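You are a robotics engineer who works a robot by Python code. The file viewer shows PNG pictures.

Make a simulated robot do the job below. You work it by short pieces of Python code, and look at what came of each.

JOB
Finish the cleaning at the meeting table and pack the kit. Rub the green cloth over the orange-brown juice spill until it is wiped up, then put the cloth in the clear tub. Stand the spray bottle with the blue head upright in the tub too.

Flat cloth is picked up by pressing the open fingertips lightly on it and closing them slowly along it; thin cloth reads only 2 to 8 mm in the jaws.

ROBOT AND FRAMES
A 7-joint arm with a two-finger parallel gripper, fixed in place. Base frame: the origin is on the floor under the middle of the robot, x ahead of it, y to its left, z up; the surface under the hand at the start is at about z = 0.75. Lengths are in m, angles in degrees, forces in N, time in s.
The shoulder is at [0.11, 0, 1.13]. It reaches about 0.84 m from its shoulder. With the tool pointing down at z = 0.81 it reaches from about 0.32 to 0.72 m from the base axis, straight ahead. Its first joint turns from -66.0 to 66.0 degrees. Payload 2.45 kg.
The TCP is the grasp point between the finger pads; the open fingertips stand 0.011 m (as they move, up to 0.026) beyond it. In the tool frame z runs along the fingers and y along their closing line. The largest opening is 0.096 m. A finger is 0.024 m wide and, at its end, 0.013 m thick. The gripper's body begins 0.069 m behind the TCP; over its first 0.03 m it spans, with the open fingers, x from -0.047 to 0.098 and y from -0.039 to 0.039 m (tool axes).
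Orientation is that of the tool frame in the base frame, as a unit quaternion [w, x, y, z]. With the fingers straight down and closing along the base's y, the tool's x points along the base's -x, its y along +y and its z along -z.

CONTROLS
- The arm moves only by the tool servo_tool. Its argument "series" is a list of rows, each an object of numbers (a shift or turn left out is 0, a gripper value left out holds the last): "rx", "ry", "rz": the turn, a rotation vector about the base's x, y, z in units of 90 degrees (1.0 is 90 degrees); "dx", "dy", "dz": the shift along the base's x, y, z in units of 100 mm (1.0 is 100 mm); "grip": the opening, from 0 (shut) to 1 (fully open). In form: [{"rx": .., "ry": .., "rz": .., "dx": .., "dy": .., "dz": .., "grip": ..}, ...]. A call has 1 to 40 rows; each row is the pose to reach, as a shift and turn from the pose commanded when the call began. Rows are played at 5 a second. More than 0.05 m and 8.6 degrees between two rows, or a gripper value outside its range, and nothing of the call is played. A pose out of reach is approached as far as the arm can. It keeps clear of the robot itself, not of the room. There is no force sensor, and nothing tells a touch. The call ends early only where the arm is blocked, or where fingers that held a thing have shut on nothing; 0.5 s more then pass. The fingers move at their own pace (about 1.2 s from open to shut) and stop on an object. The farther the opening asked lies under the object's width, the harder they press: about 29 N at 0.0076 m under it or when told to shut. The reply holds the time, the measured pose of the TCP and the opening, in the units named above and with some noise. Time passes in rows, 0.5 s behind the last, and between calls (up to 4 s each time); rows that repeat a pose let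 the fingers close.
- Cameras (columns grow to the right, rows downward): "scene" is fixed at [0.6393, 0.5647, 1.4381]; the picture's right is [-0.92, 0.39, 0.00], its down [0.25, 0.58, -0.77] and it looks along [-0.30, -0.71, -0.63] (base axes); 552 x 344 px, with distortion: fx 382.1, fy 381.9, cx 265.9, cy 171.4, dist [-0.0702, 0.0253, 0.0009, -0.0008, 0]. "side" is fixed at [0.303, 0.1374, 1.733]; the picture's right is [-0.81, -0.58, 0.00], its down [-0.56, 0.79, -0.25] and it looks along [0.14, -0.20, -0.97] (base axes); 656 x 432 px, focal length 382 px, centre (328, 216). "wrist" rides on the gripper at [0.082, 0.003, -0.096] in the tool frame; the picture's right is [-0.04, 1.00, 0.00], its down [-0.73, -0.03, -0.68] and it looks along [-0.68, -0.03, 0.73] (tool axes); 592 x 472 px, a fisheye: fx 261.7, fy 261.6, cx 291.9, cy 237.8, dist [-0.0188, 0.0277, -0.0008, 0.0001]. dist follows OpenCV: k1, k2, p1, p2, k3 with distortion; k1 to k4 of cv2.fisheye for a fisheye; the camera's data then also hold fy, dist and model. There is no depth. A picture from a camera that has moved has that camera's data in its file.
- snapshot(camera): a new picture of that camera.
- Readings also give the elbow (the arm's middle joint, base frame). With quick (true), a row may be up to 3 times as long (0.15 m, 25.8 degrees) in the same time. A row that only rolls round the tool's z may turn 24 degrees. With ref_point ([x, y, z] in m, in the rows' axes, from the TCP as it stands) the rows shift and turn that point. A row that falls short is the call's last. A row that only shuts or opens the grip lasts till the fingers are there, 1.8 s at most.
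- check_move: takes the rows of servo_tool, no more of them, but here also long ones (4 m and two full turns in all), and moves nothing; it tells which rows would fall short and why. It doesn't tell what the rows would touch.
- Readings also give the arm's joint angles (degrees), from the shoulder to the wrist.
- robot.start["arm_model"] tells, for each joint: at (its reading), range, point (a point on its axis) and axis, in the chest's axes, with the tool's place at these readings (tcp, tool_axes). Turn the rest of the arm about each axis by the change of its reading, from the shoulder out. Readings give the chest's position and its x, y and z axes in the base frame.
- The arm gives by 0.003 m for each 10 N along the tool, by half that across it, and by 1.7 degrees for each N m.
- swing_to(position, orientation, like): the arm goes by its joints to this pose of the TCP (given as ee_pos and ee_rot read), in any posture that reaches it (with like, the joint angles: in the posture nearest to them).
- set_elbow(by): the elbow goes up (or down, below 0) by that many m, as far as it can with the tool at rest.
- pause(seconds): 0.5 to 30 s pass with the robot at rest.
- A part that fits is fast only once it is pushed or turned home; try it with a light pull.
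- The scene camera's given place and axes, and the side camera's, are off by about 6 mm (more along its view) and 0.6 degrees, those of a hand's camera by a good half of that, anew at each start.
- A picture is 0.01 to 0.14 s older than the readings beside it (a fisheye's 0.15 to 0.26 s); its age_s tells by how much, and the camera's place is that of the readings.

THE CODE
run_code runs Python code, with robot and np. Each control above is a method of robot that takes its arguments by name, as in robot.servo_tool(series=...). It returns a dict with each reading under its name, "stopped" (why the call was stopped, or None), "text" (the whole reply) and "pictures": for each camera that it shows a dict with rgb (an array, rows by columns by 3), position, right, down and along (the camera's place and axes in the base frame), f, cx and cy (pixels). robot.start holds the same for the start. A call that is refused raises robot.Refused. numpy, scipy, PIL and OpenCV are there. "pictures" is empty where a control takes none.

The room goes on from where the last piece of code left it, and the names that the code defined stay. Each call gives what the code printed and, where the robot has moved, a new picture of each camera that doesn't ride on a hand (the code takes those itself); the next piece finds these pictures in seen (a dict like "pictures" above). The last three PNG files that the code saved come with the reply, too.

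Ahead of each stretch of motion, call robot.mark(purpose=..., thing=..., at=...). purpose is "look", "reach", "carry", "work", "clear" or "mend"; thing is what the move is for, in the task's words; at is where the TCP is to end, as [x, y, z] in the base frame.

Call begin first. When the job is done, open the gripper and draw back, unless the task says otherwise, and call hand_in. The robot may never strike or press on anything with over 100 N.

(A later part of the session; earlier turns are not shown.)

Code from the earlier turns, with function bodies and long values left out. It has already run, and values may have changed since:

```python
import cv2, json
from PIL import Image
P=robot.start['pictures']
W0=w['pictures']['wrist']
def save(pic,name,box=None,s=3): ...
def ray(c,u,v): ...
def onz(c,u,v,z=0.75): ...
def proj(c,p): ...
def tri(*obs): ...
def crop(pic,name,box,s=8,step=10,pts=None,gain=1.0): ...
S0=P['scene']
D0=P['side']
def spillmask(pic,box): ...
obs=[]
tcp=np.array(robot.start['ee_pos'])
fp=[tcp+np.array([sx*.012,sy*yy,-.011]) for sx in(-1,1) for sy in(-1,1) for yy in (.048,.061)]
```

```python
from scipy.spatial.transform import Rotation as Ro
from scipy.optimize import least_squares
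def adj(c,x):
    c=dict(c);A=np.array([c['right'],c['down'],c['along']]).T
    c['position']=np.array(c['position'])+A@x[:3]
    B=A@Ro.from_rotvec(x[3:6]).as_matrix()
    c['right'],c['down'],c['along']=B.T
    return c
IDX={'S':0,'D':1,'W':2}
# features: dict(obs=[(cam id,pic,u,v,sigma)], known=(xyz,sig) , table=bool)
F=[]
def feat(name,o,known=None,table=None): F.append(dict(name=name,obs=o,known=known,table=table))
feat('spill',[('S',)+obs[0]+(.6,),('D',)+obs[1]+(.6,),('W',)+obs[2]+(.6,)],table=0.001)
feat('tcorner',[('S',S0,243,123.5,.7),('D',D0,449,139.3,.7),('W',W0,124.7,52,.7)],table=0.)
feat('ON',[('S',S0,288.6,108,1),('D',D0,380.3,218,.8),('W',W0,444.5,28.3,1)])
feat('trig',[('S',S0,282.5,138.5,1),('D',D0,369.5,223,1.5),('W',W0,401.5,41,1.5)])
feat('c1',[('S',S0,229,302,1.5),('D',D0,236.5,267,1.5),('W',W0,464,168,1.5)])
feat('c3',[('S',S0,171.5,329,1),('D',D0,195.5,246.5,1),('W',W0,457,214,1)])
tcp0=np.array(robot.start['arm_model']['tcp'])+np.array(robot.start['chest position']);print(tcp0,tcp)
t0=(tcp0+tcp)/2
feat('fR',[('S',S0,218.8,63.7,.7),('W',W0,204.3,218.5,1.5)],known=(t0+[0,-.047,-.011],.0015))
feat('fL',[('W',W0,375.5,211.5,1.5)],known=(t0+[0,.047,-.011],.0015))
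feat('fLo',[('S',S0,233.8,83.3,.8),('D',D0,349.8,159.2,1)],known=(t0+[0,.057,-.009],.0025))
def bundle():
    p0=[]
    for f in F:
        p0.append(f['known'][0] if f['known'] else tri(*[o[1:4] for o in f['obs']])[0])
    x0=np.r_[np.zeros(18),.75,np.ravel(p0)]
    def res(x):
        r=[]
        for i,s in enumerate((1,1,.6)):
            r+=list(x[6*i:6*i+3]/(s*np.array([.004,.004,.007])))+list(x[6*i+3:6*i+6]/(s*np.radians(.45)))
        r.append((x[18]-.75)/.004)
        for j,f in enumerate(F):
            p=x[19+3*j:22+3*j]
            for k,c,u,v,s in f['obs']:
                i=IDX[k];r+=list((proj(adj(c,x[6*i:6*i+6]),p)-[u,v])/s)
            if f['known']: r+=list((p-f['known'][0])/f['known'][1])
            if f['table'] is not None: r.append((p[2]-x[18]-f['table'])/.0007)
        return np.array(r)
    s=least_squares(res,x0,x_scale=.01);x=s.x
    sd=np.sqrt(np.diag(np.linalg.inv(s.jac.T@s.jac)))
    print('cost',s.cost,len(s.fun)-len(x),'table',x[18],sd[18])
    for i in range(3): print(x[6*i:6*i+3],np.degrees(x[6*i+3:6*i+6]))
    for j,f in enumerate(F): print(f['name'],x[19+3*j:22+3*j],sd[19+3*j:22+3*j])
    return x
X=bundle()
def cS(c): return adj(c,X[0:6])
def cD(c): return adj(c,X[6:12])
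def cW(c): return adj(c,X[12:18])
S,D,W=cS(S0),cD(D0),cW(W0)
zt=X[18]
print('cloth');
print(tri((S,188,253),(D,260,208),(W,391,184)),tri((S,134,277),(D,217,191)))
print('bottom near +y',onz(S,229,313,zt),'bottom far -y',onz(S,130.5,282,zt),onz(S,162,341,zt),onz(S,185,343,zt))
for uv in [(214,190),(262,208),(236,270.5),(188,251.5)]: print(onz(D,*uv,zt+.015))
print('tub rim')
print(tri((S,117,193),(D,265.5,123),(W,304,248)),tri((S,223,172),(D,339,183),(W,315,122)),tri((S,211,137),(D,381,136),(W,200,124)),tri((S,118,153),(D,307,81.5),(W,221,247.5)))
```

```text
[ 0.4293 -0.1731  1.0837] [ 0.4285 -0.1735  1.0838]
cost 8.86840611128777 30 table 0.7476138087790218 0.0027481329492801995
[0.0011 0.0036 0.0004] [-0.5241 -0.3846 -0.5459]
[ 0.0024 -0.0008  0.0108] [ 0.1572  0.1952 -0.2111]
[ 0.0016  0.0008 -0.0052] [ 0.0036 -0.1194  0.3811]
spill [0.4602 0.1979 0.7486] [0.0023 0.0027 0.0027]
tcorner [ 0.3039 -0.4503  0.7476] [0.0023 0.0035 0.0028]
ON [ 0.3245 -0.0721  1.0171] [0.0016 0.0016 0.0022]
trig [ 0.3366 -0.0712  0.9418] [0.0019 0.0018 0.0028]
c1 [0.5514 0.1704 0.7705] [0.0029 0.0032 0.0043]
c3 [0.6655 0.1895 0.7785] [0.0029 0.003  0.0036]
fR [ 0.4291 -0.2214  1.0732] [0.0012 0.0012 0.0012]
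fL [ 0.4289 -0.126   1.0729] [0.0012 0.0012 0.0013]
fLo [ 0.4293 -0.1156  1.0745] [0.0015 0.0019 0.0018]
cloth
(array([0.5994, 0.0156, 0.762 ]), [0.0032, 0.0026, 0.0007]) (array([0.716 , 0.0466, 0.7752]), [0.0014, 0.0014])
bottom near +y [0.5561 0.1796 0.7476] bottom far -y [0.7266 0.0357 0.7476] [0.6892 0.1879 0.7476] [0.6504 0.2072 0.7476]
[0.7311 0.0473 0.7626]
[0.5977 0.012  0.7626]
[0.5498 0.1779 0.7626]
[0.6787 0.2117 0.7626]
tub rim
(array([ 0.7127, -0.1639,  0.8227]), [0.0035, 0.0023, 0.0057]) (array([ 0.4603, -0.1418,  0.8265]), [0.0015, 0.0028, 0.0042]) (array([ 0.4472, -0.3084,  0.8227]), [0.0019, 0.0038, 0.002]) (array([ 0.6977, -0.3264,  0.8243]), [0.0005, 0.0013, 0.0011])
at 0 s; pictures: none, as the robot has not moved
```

```python
from scipy.interpolate import PchipInterpolator, CubicSpline
RD=Ro.from_quat([0,1,0,0])
def yawR(a,lean=0): return Ro.from_euler('z',a,degrees=True)*Ro.from_euler('y',-lean,degrees=True)*RD
cmd=dict(p=t0.copy(),R=RD,g=1.0)
def rows_from(poses):
    rows=[]
    for p,R,g in poses:
        d=(np.array(p)-cmd['p'])*10;r=(R*cmd['R'].inv()).as_rotvec(degrees=True)/90
        row=dict(dx=float(d[0]),dy=float(d[1]),dz=float(d[2]),rx=float(r[0]),ry=float(r[1]),rz=float(r[2]))
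        if g is not None: row['grip']=float(np.clip(g,0,1))
        rows.append(row)
    return rows
def path(wps,v=0.035,w=6.0,start=None,nmin=2):
    """smooth path through waypoints (p,R,g); v,w = peak step per row"""
    st=start or (cmd['p'],cmd['R'],cmd['g'])
    R0=st[1];Q=[np.r_[st[0],0,0,0,st[2]]]
    for p,R,g in wps:
        Q.append(np.r_[p,(R*R0.inv()).as_rotvec(degrees=True) if R is not None else Q[-1][3:6],Q[-1][6] if g is None else g])
    Q=np.array(Q);dq=np.diff(Q,axis=0)
    s=np.r_[0,np.cumsum(np.maximum(np.maximum(np.linalg.norm(dq[:,:3],axis=1)/v,np.linalg.norm(dq[:,3:6],axis=1)/w),1e-3))]
    f=PchipInterpolator(s,Q);ss=np.linspace(0,s[-1],600);q=f(ss);dq=np.diff(q,axis=0)
    a=np.r_[0,np.cumsum(np.maximum(np.maximum(np.linalg.norm(dq[:,:3],axis=1)/v,np.linalg.norm(dq[:,3:6],axis=1)/w),1e-9))]
    n=max(nmin,int(np.ceil(a[-1]+2)))
    k=np.arange(n);sp=np.minimum(1,np.minimum((k+1)/3,(n-k)/3));t=np.cumsum(sp)/sp.sum()
    out=f(np.interp(t*a[-1],a,ss))
    return [(o[:3],Ro.from_rotvec(o[3:6],degrees=True)*R0,o[6]) for o in out]
def play(poses,**kw):
    global last
    for i in range(0,len(poses),40):
        ch=poses[i:i+40]
        last=robot.servo_tool(series=rows_from(ch),**kw)
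        cmd['p']=np.array(ch[-1][0],float);cmd['R']=ch[-1][1]
        if ch[-1][2] is not None: cmd['g']=ch[-1][2]
        print(len(ch),'rows; cmd',cmd['p'],'meas',last['ee_pos'],last['ee_rot'],'w',last['gripper_width'],'stopped',last['stopped'],'q',last['joint angles'],'t',last['clock'])
        if last['stopped']: print(last['text']);break
    return last
def check(poses): print(robot.check_move(series=rows_from(poses))['text'])
Rc=yawR(15.5)
pl=path([((0.53,-0.06,1.05),yawR(6),None),((0.639,0.112,0.86),Rc,None)],v=0.04)
check(pl+[((0.639,0.112,0.76),Rc,1),((0.41,0.2,0.775),Rc,1),((0.64,-0.24,0.95),yawR(-5),1),((0.645,-0.24,0.79),yawR(-5),1)])
robot.mark(purpose='reach',thing='green cloth',at=[0.639,0.112,0.86])
play(pl)
print(last['text'])
W1r=robot.snapshot(camera='wrist')['pictures']['wrist'];W1=cW(W1r)
save(W1,'c.png',s=2.5)
```

```text
every row is in reach
14 rows; cmd [0.639 0.112 0.86 ] meas [0.6386, 0.1125, 0.8609] [0.0, -0.135, 0.991, -0.001] w 0.0959 stopped None q [-8.3, 62.9, 6.8, 68.8, -8.3, 48.8, 1.4] t 3.3
clock: 3.3
ee_pos: [0.6386, 0.1125, 0.8609]
ee_rot: [0.0, -0.135, 0.991, -0.001]
gripper_width: 0.0959
joint angles: [-8.3, 62.9, 6.8, 68.8, -8.3, 48.8, 1.4]
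elbow: [0.4043, 0.0476, 1.2509]
joints allow a turn about the tool's z of: [200.0, -200.0]
chest position: [0.111, 0.0001, 1.1296]
chest axes: [[1.0, 0.0, 0.0], [0.0, 1.0, 0.0], [0.0, 0.0, 1.0]]
at 3 s; pictures: scene, side, c.png
```

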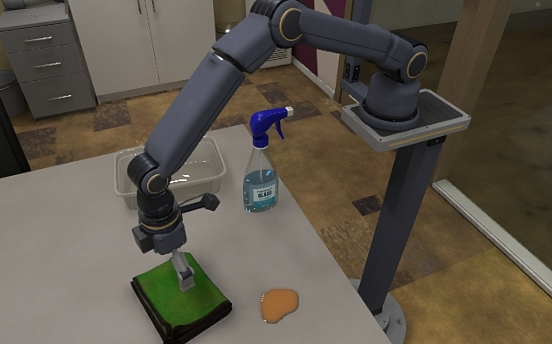

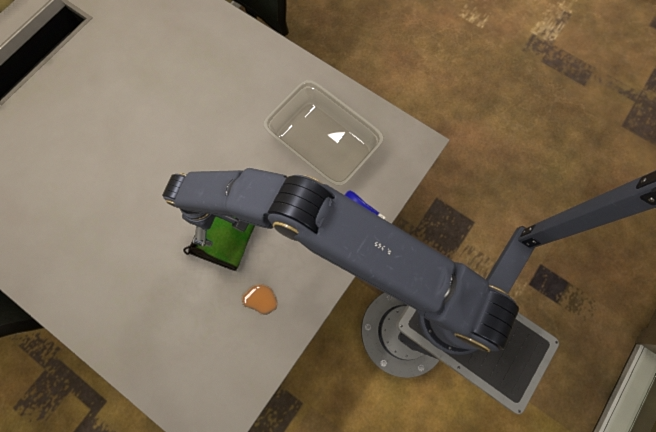

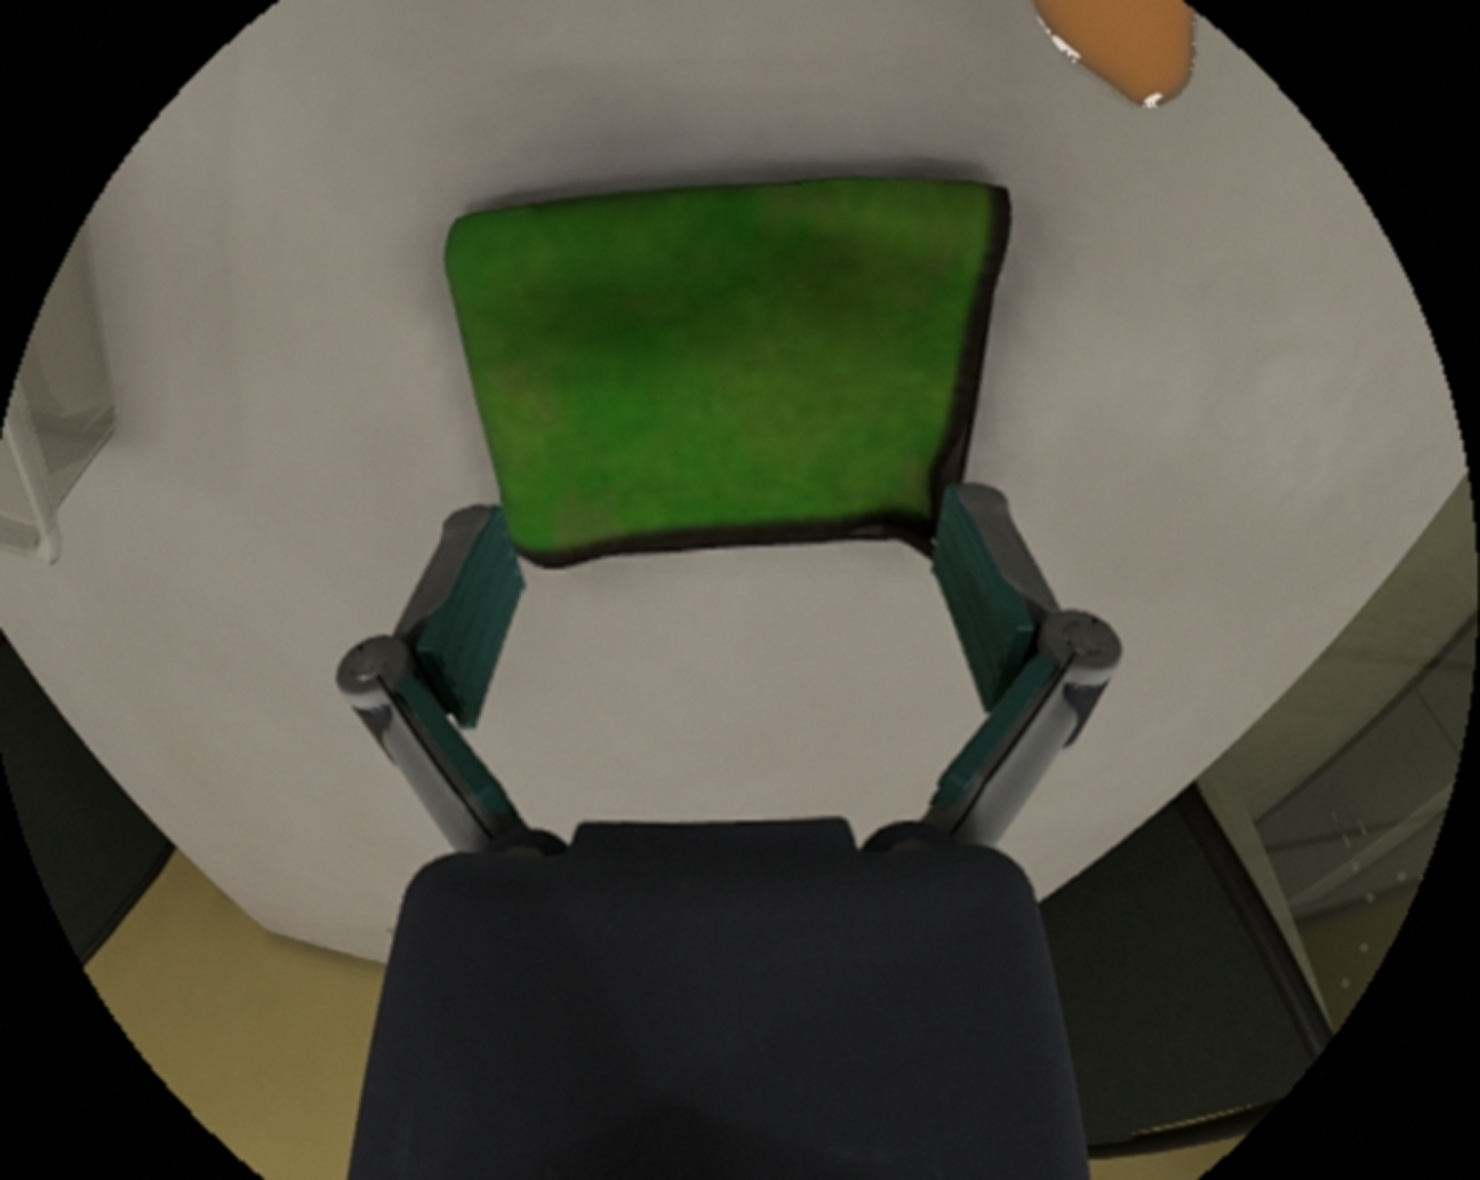

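```python
S1r=seen['scene'];D1r=seen['side'];S1=cS(S1r);D1=cD(D1r)
t1=np.array(last['ee_pos'])
fp=[t1+Rc.apply([sx*.012,sy*yy,.011]) for sx in(-1,1) for sy in(-1,1) for yy in (.047,.057)]
crop(S1,'a.png',(120,190,240,344),7,gain=1.8,pts=fp)
crop(W1,'b.png',(160,50,440,250),5,step=20,gain=2)
crop(W1,'c.png',(120,180,470,360),4,step=20,gain=2)
for z in (0.76,0.77):
    c=np.array([onz(W1,u/2.5,v/2.5,z) for u,v in [(440,218),(1015,186),(955,535),(515,565)]]);print(c,c.mean(0))
print(tri((S,171.5,329),(W1,927/2.5,513/2.5)),tri((S,229,302),(W1,1002/2.5,200/2.5)))
```

```text
[[0.5996 0.0139 0.76  ]
 [0.5503 0.184  0.76  ]
 [0.6827 0.2181 0.76  ]
 [0.7381 0.0461 0.76  ]] [0.6427 0.1155 0.76  ]
[[0.5973 0.018  0.77  ]
 [0.5504 0.1796 0.77  ]
 [0.6763 0.212  0.77  ]
 [0.729  0.0485 0.77  ]] [0.6383 0.1145 0.77  ]
(array([0.665 , 0.1908, 0.7804]), [0.0016, 0.0016]) (array([0.5543, 0.1743, 0.7775]), [0.0017, 0.0017])
at 3 s; pictures: a.png, b.png, c.png
```

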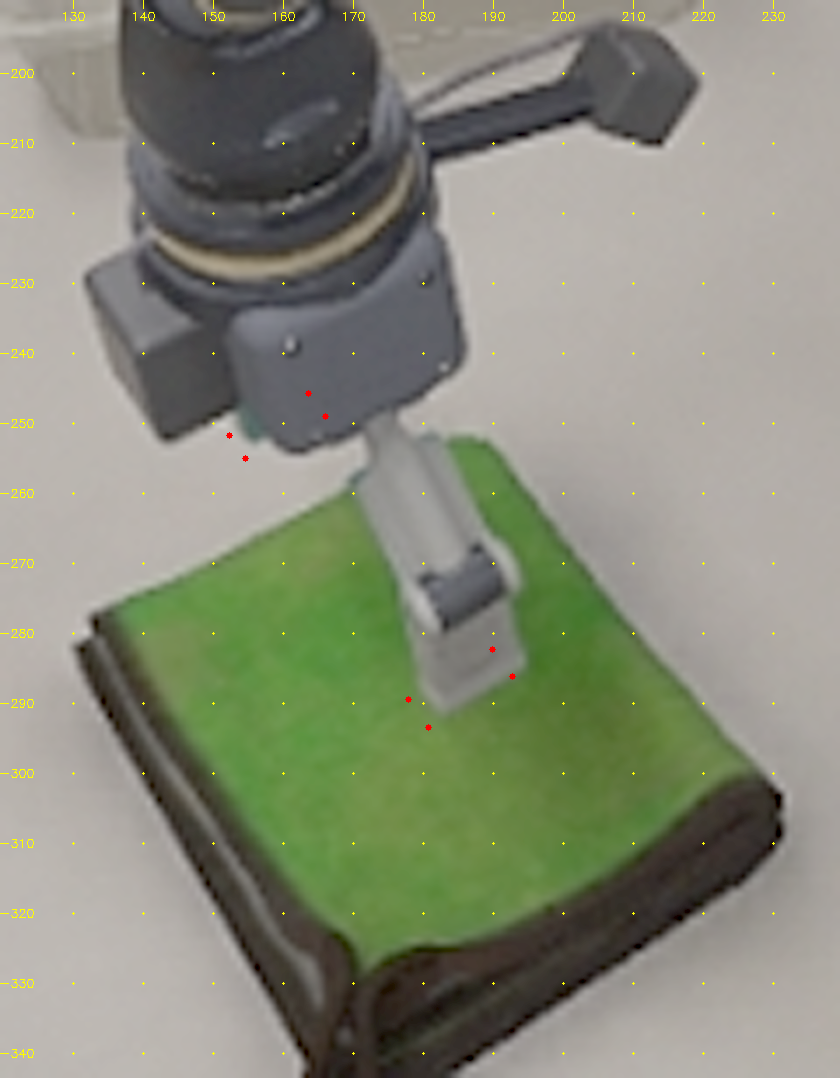

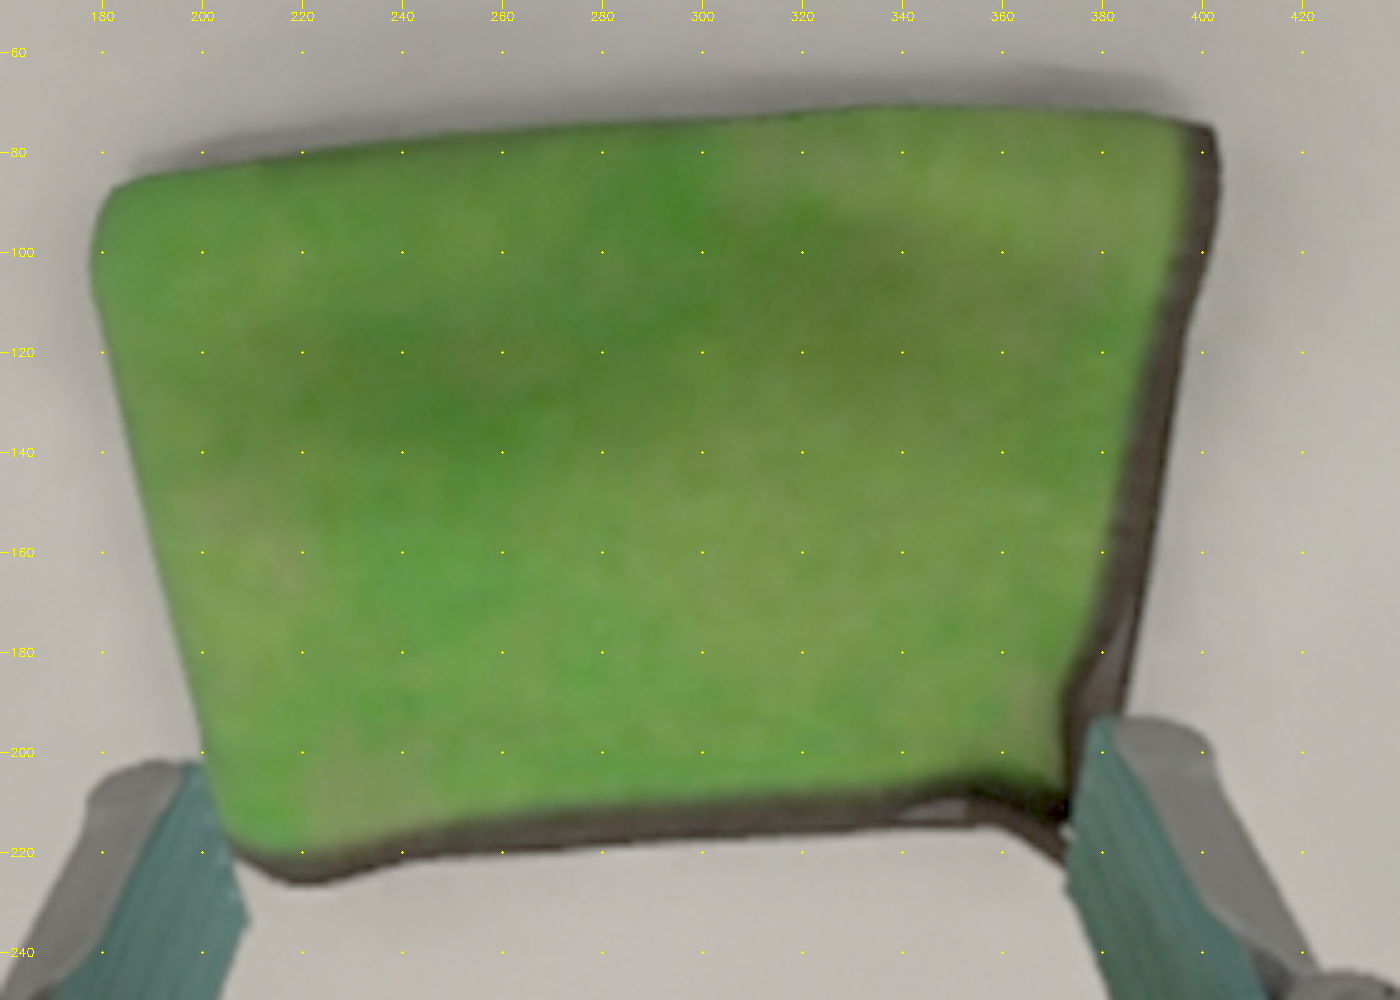

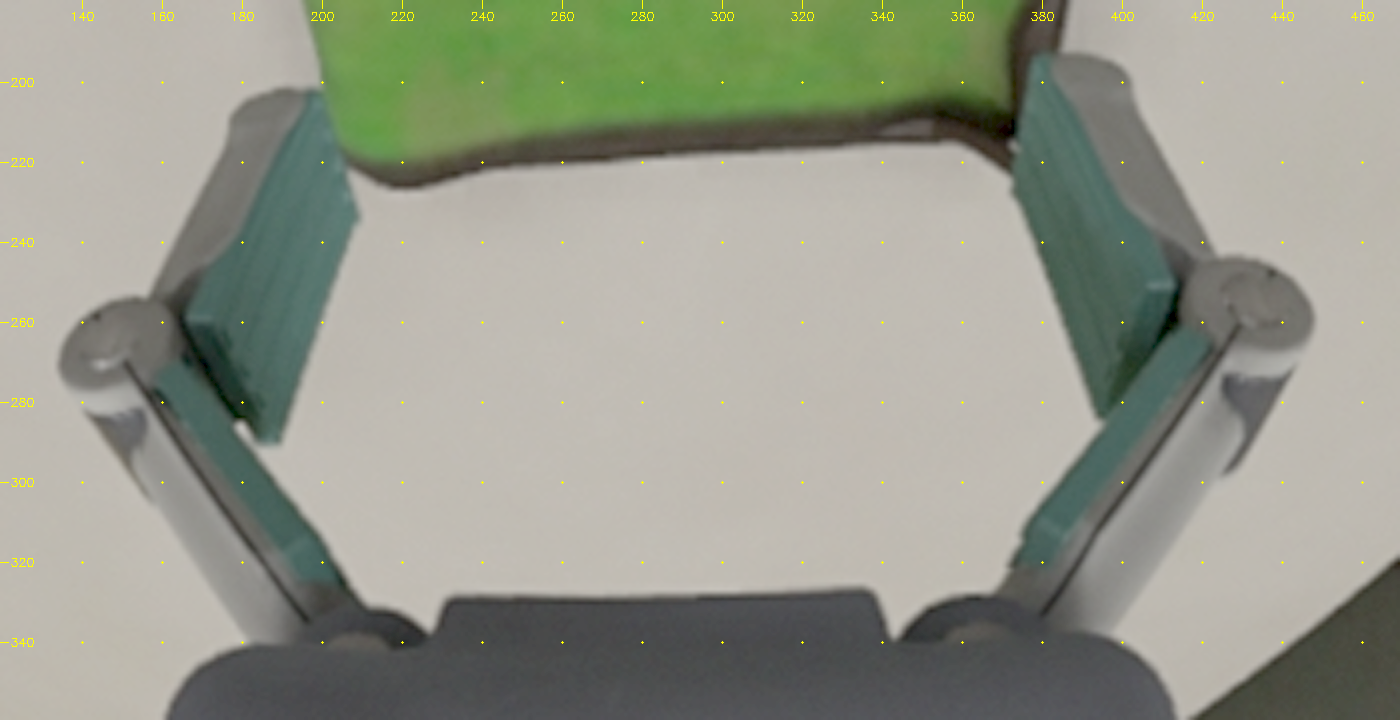

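```python
def toolpt(c,u,v,t,R,x=0.012):
    o,d=ray(c,u,v);o=R.inv().apply(o-t);d=R.inv().apply(d);return o+d*(x-o[0])/d[0]
for n,uv in dict(kn1=(149,265),kn2=(431,255),b1=(208,345),b2=(366,342),tip1=(199,202),tip2=(378.5,193.5),pad1=(173,259),pad2=(407,251)).items():
    print(n,toolpt(W1,*uv,t1,Rc),toolpt(W1r,*uv,t1,Rc))
for n,uv in dict(tip1=(209.5,234),tip2=(372.5,227.5),pad1=(189,291),pad2=(394,284)).items():
    print(n,toolpt(W1,*uv,t1,Rc,-.012),toolpt(W1r,*uv,t1,Rc,-.012))
```

```text
kn1 [ 0.012  -0.059  -0.0338] [ 0.012  -0.0576 -0.0326]
kn2 [ 0.012   0.0607 -0.0331] [ 0.012   0.0574 -0.0309]
b1 [ 0.012  -0.0237 -0.0681] [ 0.012  -0.0238 -0.0651]
b2 [ 0.012   0.0255 -0.0678] [ 0.012   0.0234 -0.0646]
tip1 [ 0.012  -0.0472  0.0114] [ 0.012  -0.0464  0.0108]
tip2 [0.012  0.0488 0.0126] [0.012  0.0457 0.0132]
pad1 [ 0.012  -0.0478 -0.0304] [ 0.012  -0.047  -0.0292]
pad2 [ 0.012   0.0503 -0.03  ] [ 0.012   0.0473 -0.028 ]
tip1 [-0.012  -0.0474  0.0123] [-0.012  -0.0471  0.0128]
tip2 [-0.012   0.0491  0.0129] [-0.012   0.0465  0.0144]
pad1 [-0.012  -0.0489 -0.0296] [-0.012  -0.0485 -0.0277]
pad2 [-0.012   0.0508 -0.0288] [-0.012   0.0483 -0.0262]
at 3 s; pictures: none, as the robot has not moved
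```

```python
def ext(w): return 0.011+np.sqrt(0.0495**2-(0.0355-(0.096-w)/2)**2)-0.0345
def wr():
    return cW(robot.snapshot(camera='wrist')['pictures']['wrist'])
def sc(): return cS(robot.snapshot(camera='scene')['pictures']['scene'])
def sd(): return cD(robot.snapshot(camera='side')['pictures']['side'])
robot.mark(purpose='reach',thing='green cloth',at=[0.640,0.114,0.771])
play([((0.640,0.114,z),Rc,1.) for z in (0.852,0.835,0.815,0.797,0.785,0.777,0.773,0.771)])
W2=wr();save(W2,'c.png',s=2);crop(sc(),'a.png',(120,220,250,344),7,gain=1.8)
```

```text
8 rows; cmd [0.64  0.114 0.771] meas [0.6398, 0.1143, 0.7748] [0.001, -0.135, 0.991, -0.001] w 0.0959 stopped None q [-9.1, 74.8, 6.0, 62.2, -8.6, 43.4, 1.5] t 5.2
at 5 s; pictures: scene, side, c.png, a.png
```

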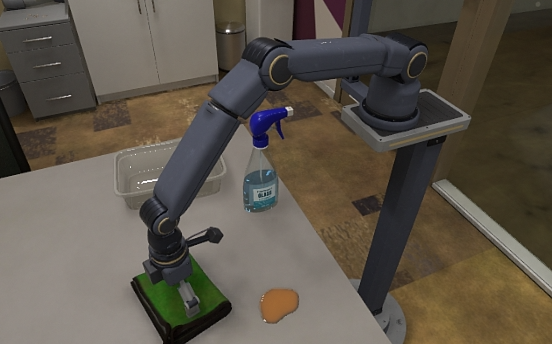

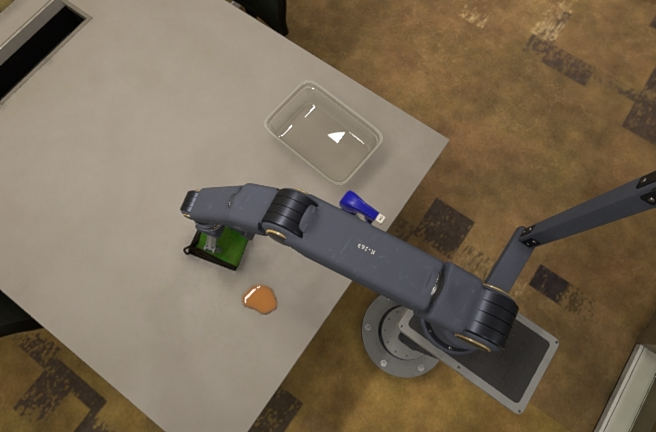

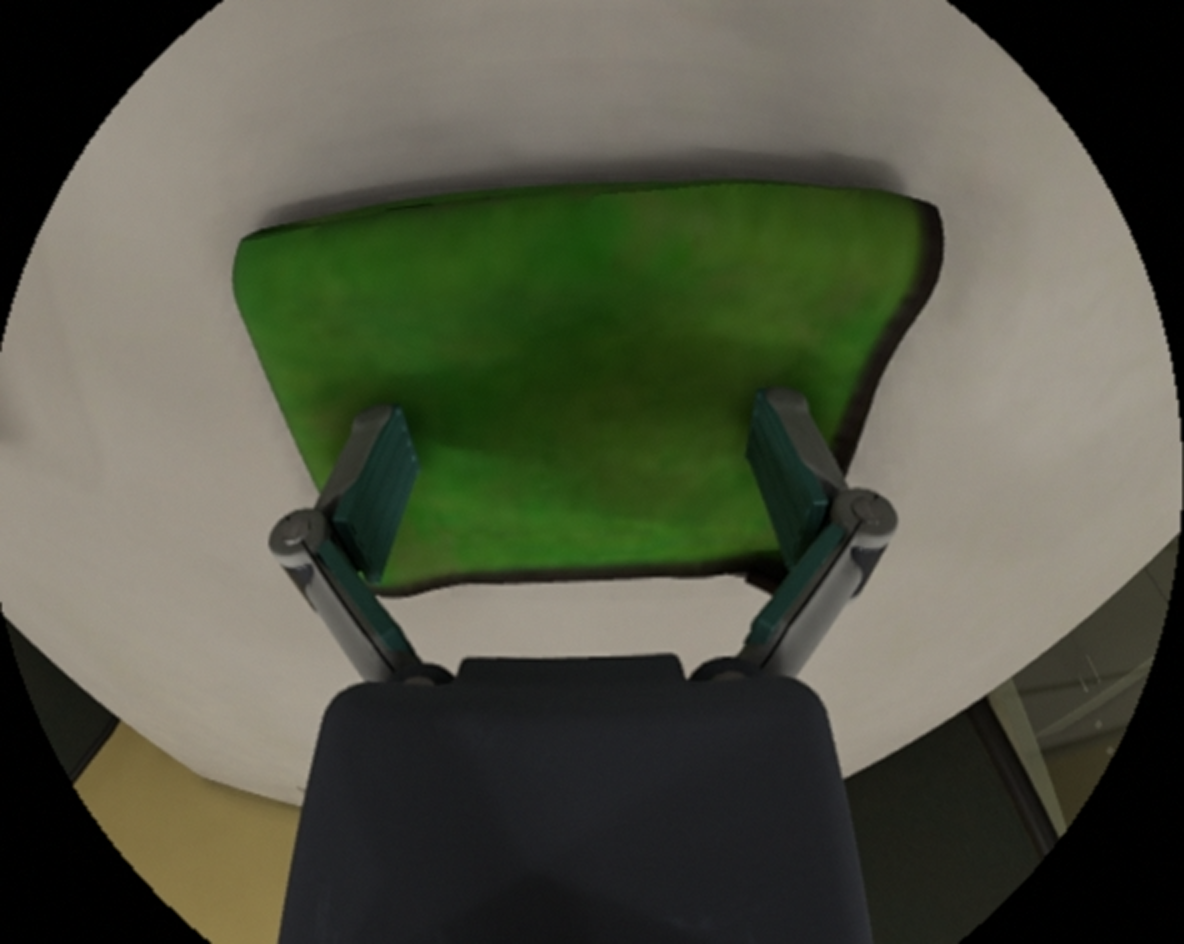

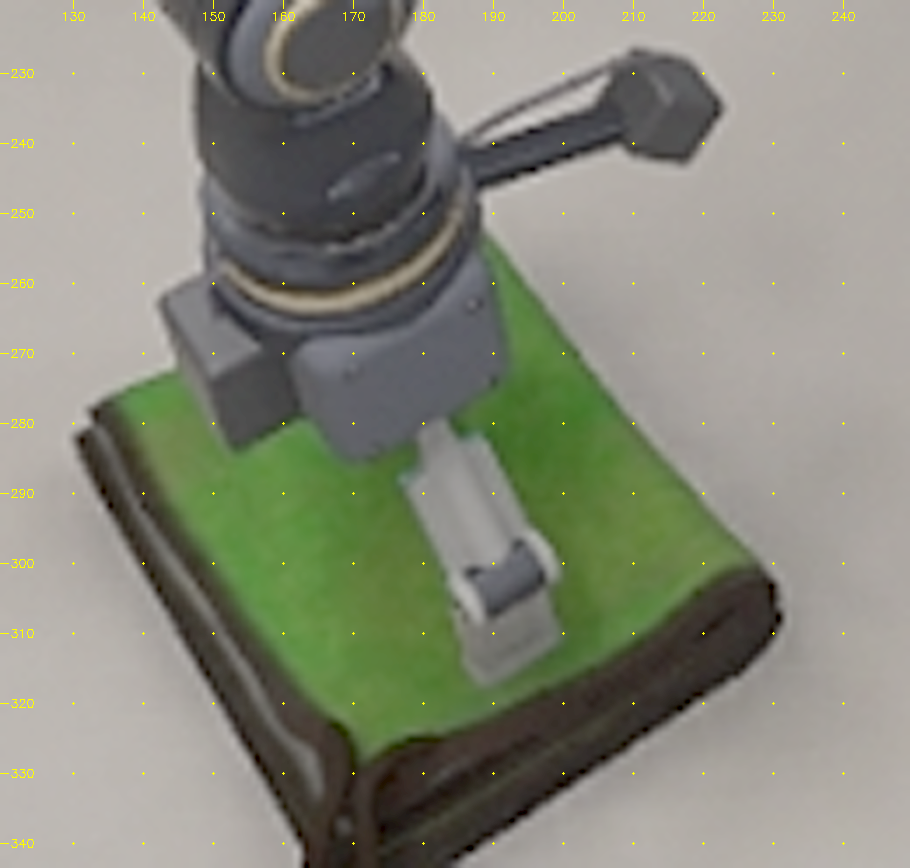

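```python
robot.mark(purpose='reach',thing='green cloth',at=[0.640,0.114,0.786])
play([((0.640,0.114,0.760+ext(w)),Rc,w/0.096) for w in np.linspace(0.096,0.046,11)[1:]])
W3=wr();save(W3,'c.png',s=2);crop(sc(),'a.png',(120,220,250,344),7,gain=1.8)
```

```text
10 rows; cmd [0.64   0.114  0.7849] meas [0.6406, 0.1142, 0.7885] [0.0, -0.135, 0.991, 0.001] w 0.0462 stopped None q [-8.8, 72.8, 6.3, 63.3, -8.5, 44.1, 1.2] t 8.2
at 8 s; pictures: scene, side, c.png, a.png
```

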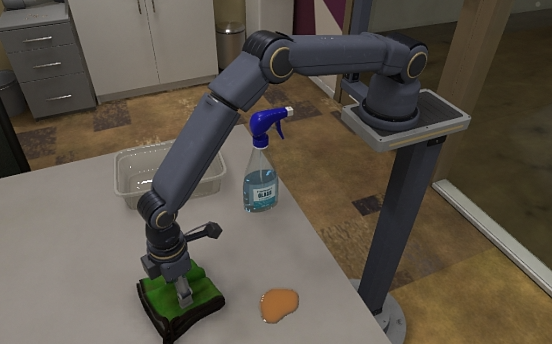

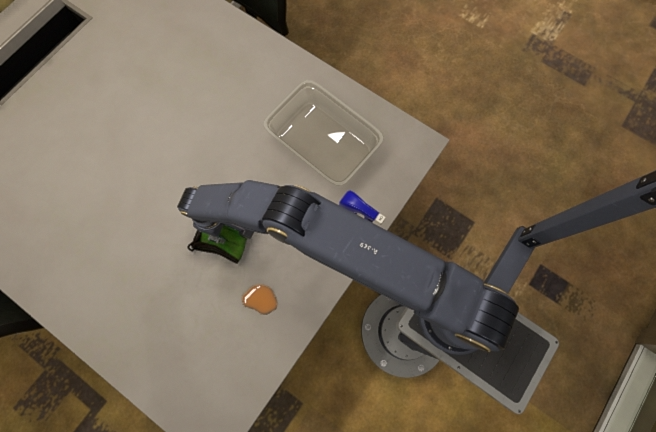

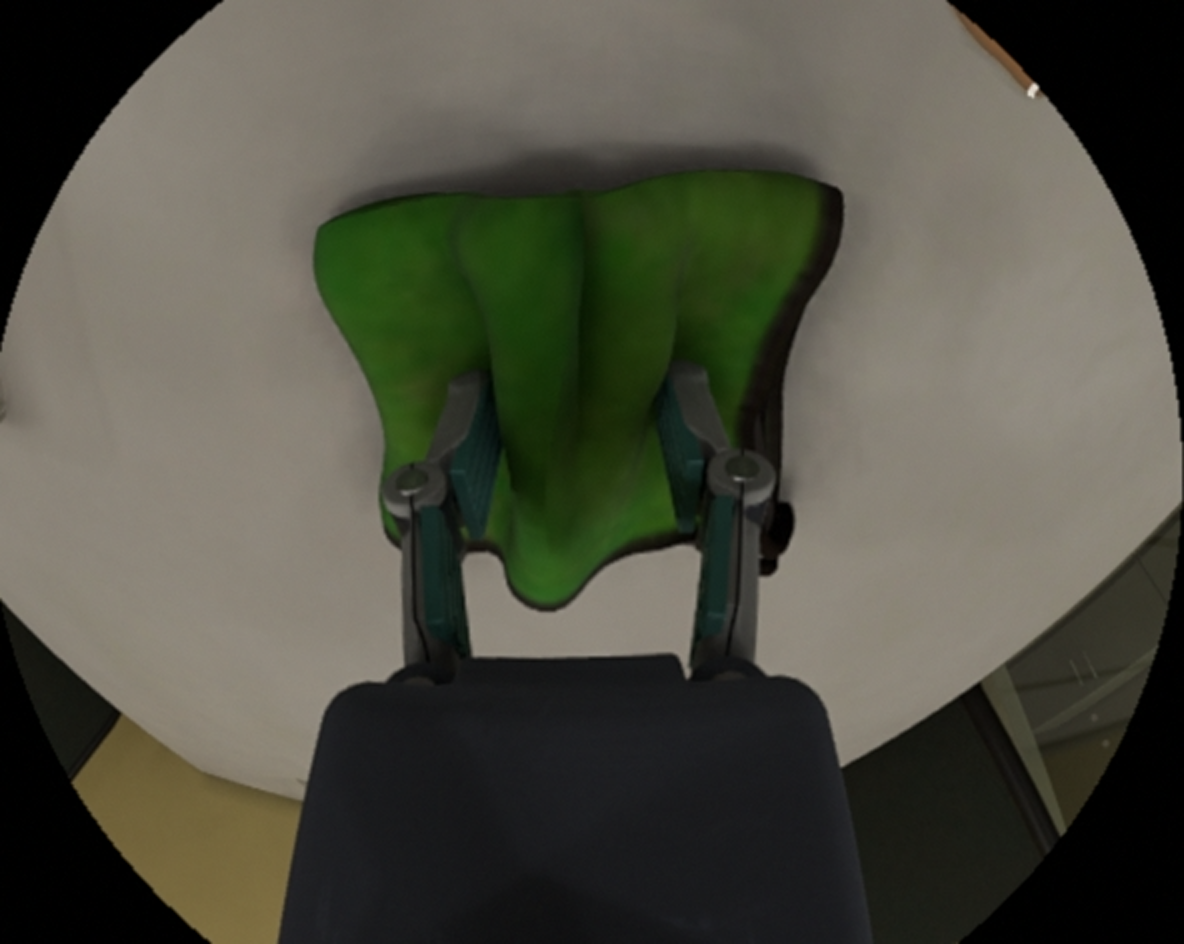

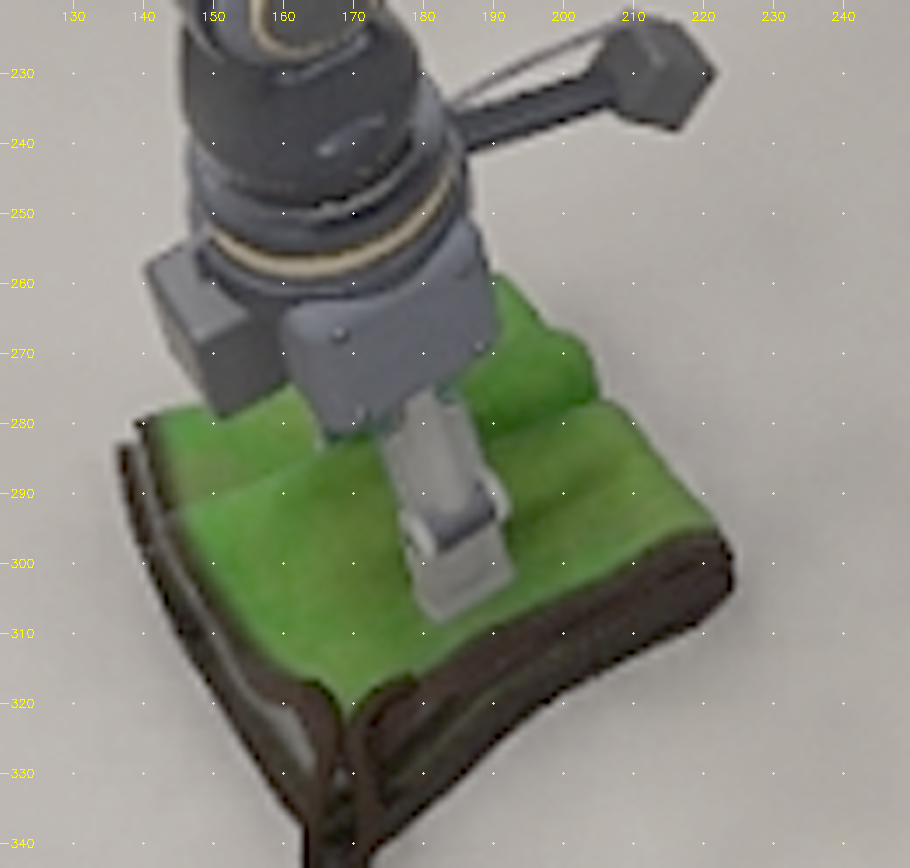

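```python
play([((0.640,0.114,0.760+ext(max(w,0.015))),Rc,w/0.096) for w in [0.04,0.034,0.028,0.022,0.016,0.0]])
W4=wr();save(W4,'c.png',s=2);crop(sc(),'a.png',(120,220,250,344),7,gain=1.8)
```

```text
6 rows; cmd [0.64   0.114  0.7857] meas [0.6418, 0.114, 0.7897] [0.003, -0.137, 0.991, 0.002] w 0.0175 stopped None q [-8.7, 72.5, 6.4, 63.8, -8.5, 43.7, 1.0] t 11.2
at 12 s; pictures: scene, side, c.png, a.png
```

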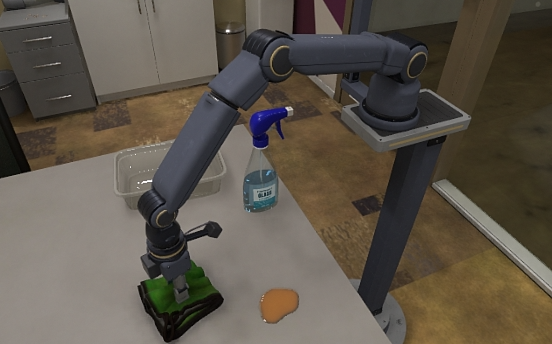

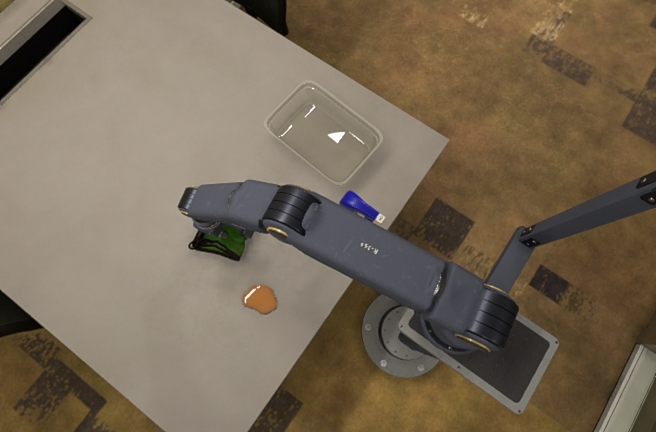

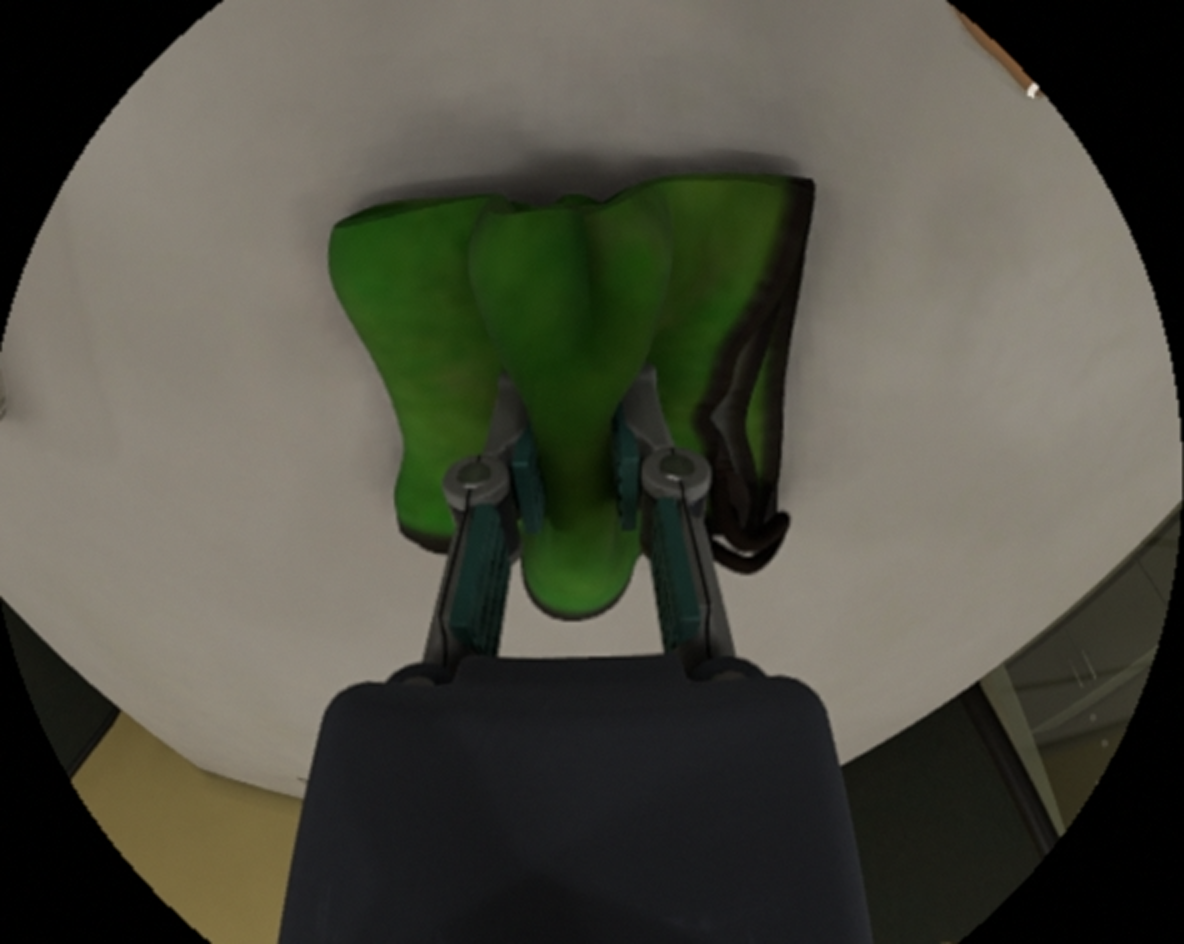

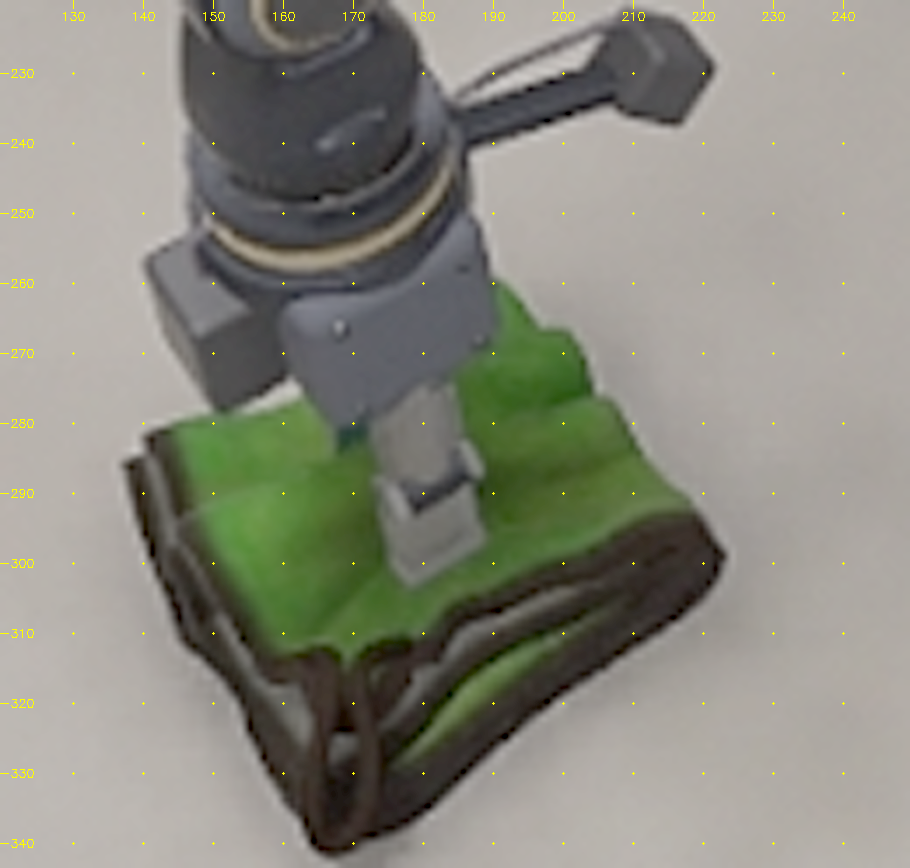

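```python
robot.mark(purpose='carry',thing='green cloth',at=[0.53,0.185,0.82])
play(path([((0.635,0.117,0.812),Rc,0),((0.59,0.147,0.826),Rc,0),((0.53,0.185,0.82),Rc,0)],v=0.025))
W5=wr();save(W5,'c.png',s=2);crop(sc(),'a.png',(170,220,320,344),7,gain=1.8)
```

```text
9 rows; cmd [0.53  0.185 0.82 ] meas [0.528, 0.1846, 0.8208] [0.002, -0.137, 0.991, 0.001] w 0.0175 stopped None q [-20.7, 57.2, 4.4, 93.4, -7.4, 29.5, 13.7] t 13.8
at 14 s; pictures: scene, side, c.png, a.png
```

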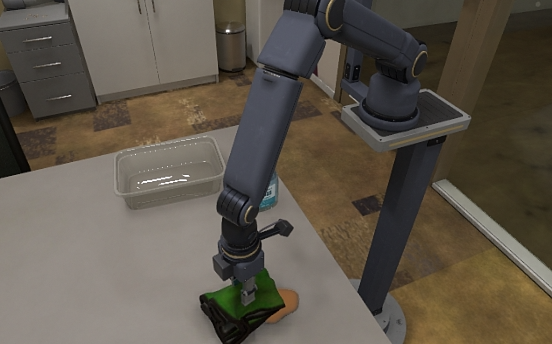

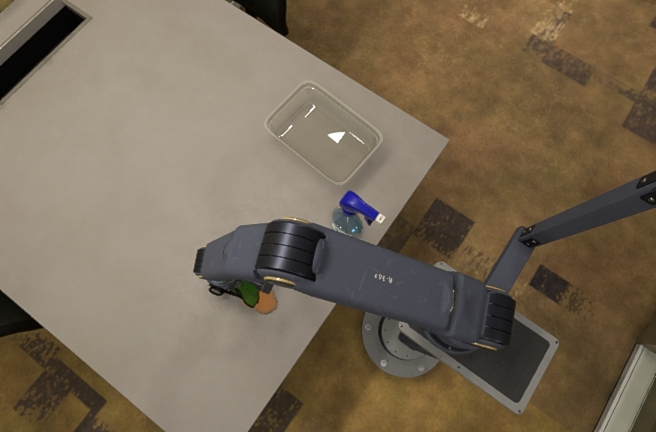

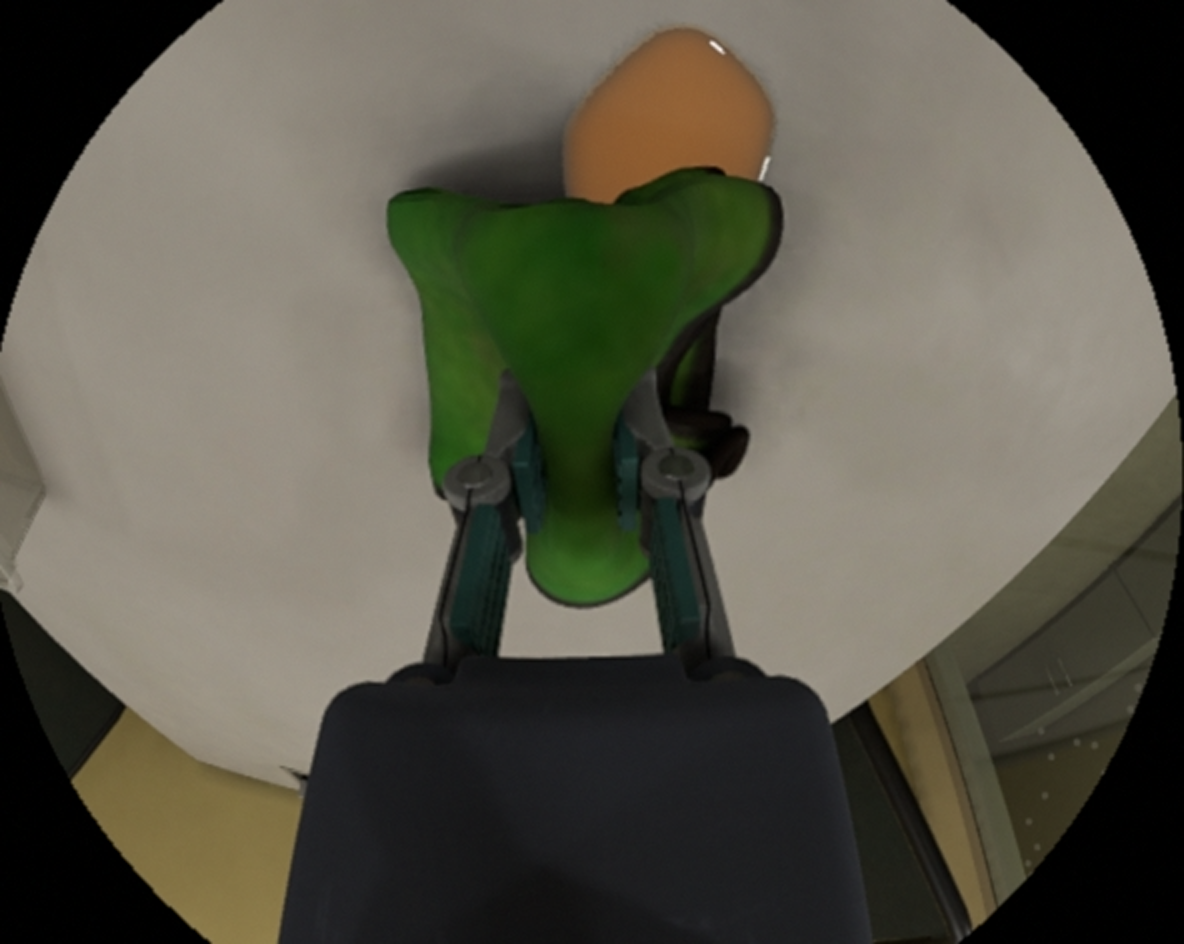

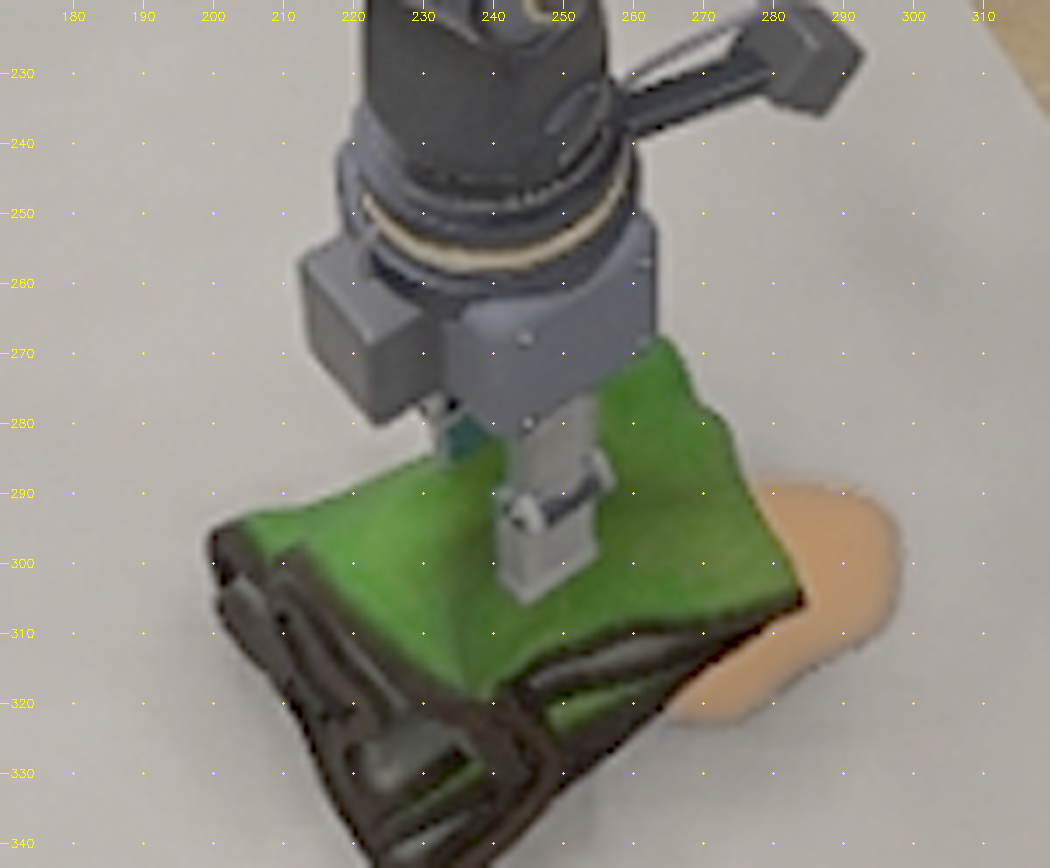

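```python
robot.mark(purpose='work',thing='orange-brown juice spill',at=[0.405,0.198,0.7875])
pl=[((0.525,0.189,0.811),Rc,0),((0.519,0.193,0.800),Rc,0),((0.513,0.196,0.792),Rc,0),((0.506,0.198,0.788),Rc,0)]
pl+=[((x,0.198,0.7875),Rc,0) for x in (0.495,0.48,0.465,0.45,0.435,0.42,0.41,0.405)]
play(pl)
W6=wr();save(W6,'c.png',s=2);crop(sc(),'a.png',(220,220,370,344),7,gain=1.5)
```

```text
12 rows; cmd [0.405  0.198  0.7875] meas [0.4082, 0.1993, 0.7938] [0.011, -0.137, 0.991, 0.001] w 0.0166 stopped None q [-33.5, 53.7, 0.5, 116.4, -5.0, 8.8, 23.0] t 16.7
at 17 s; pictures: scene, side, c.png, a.png
```

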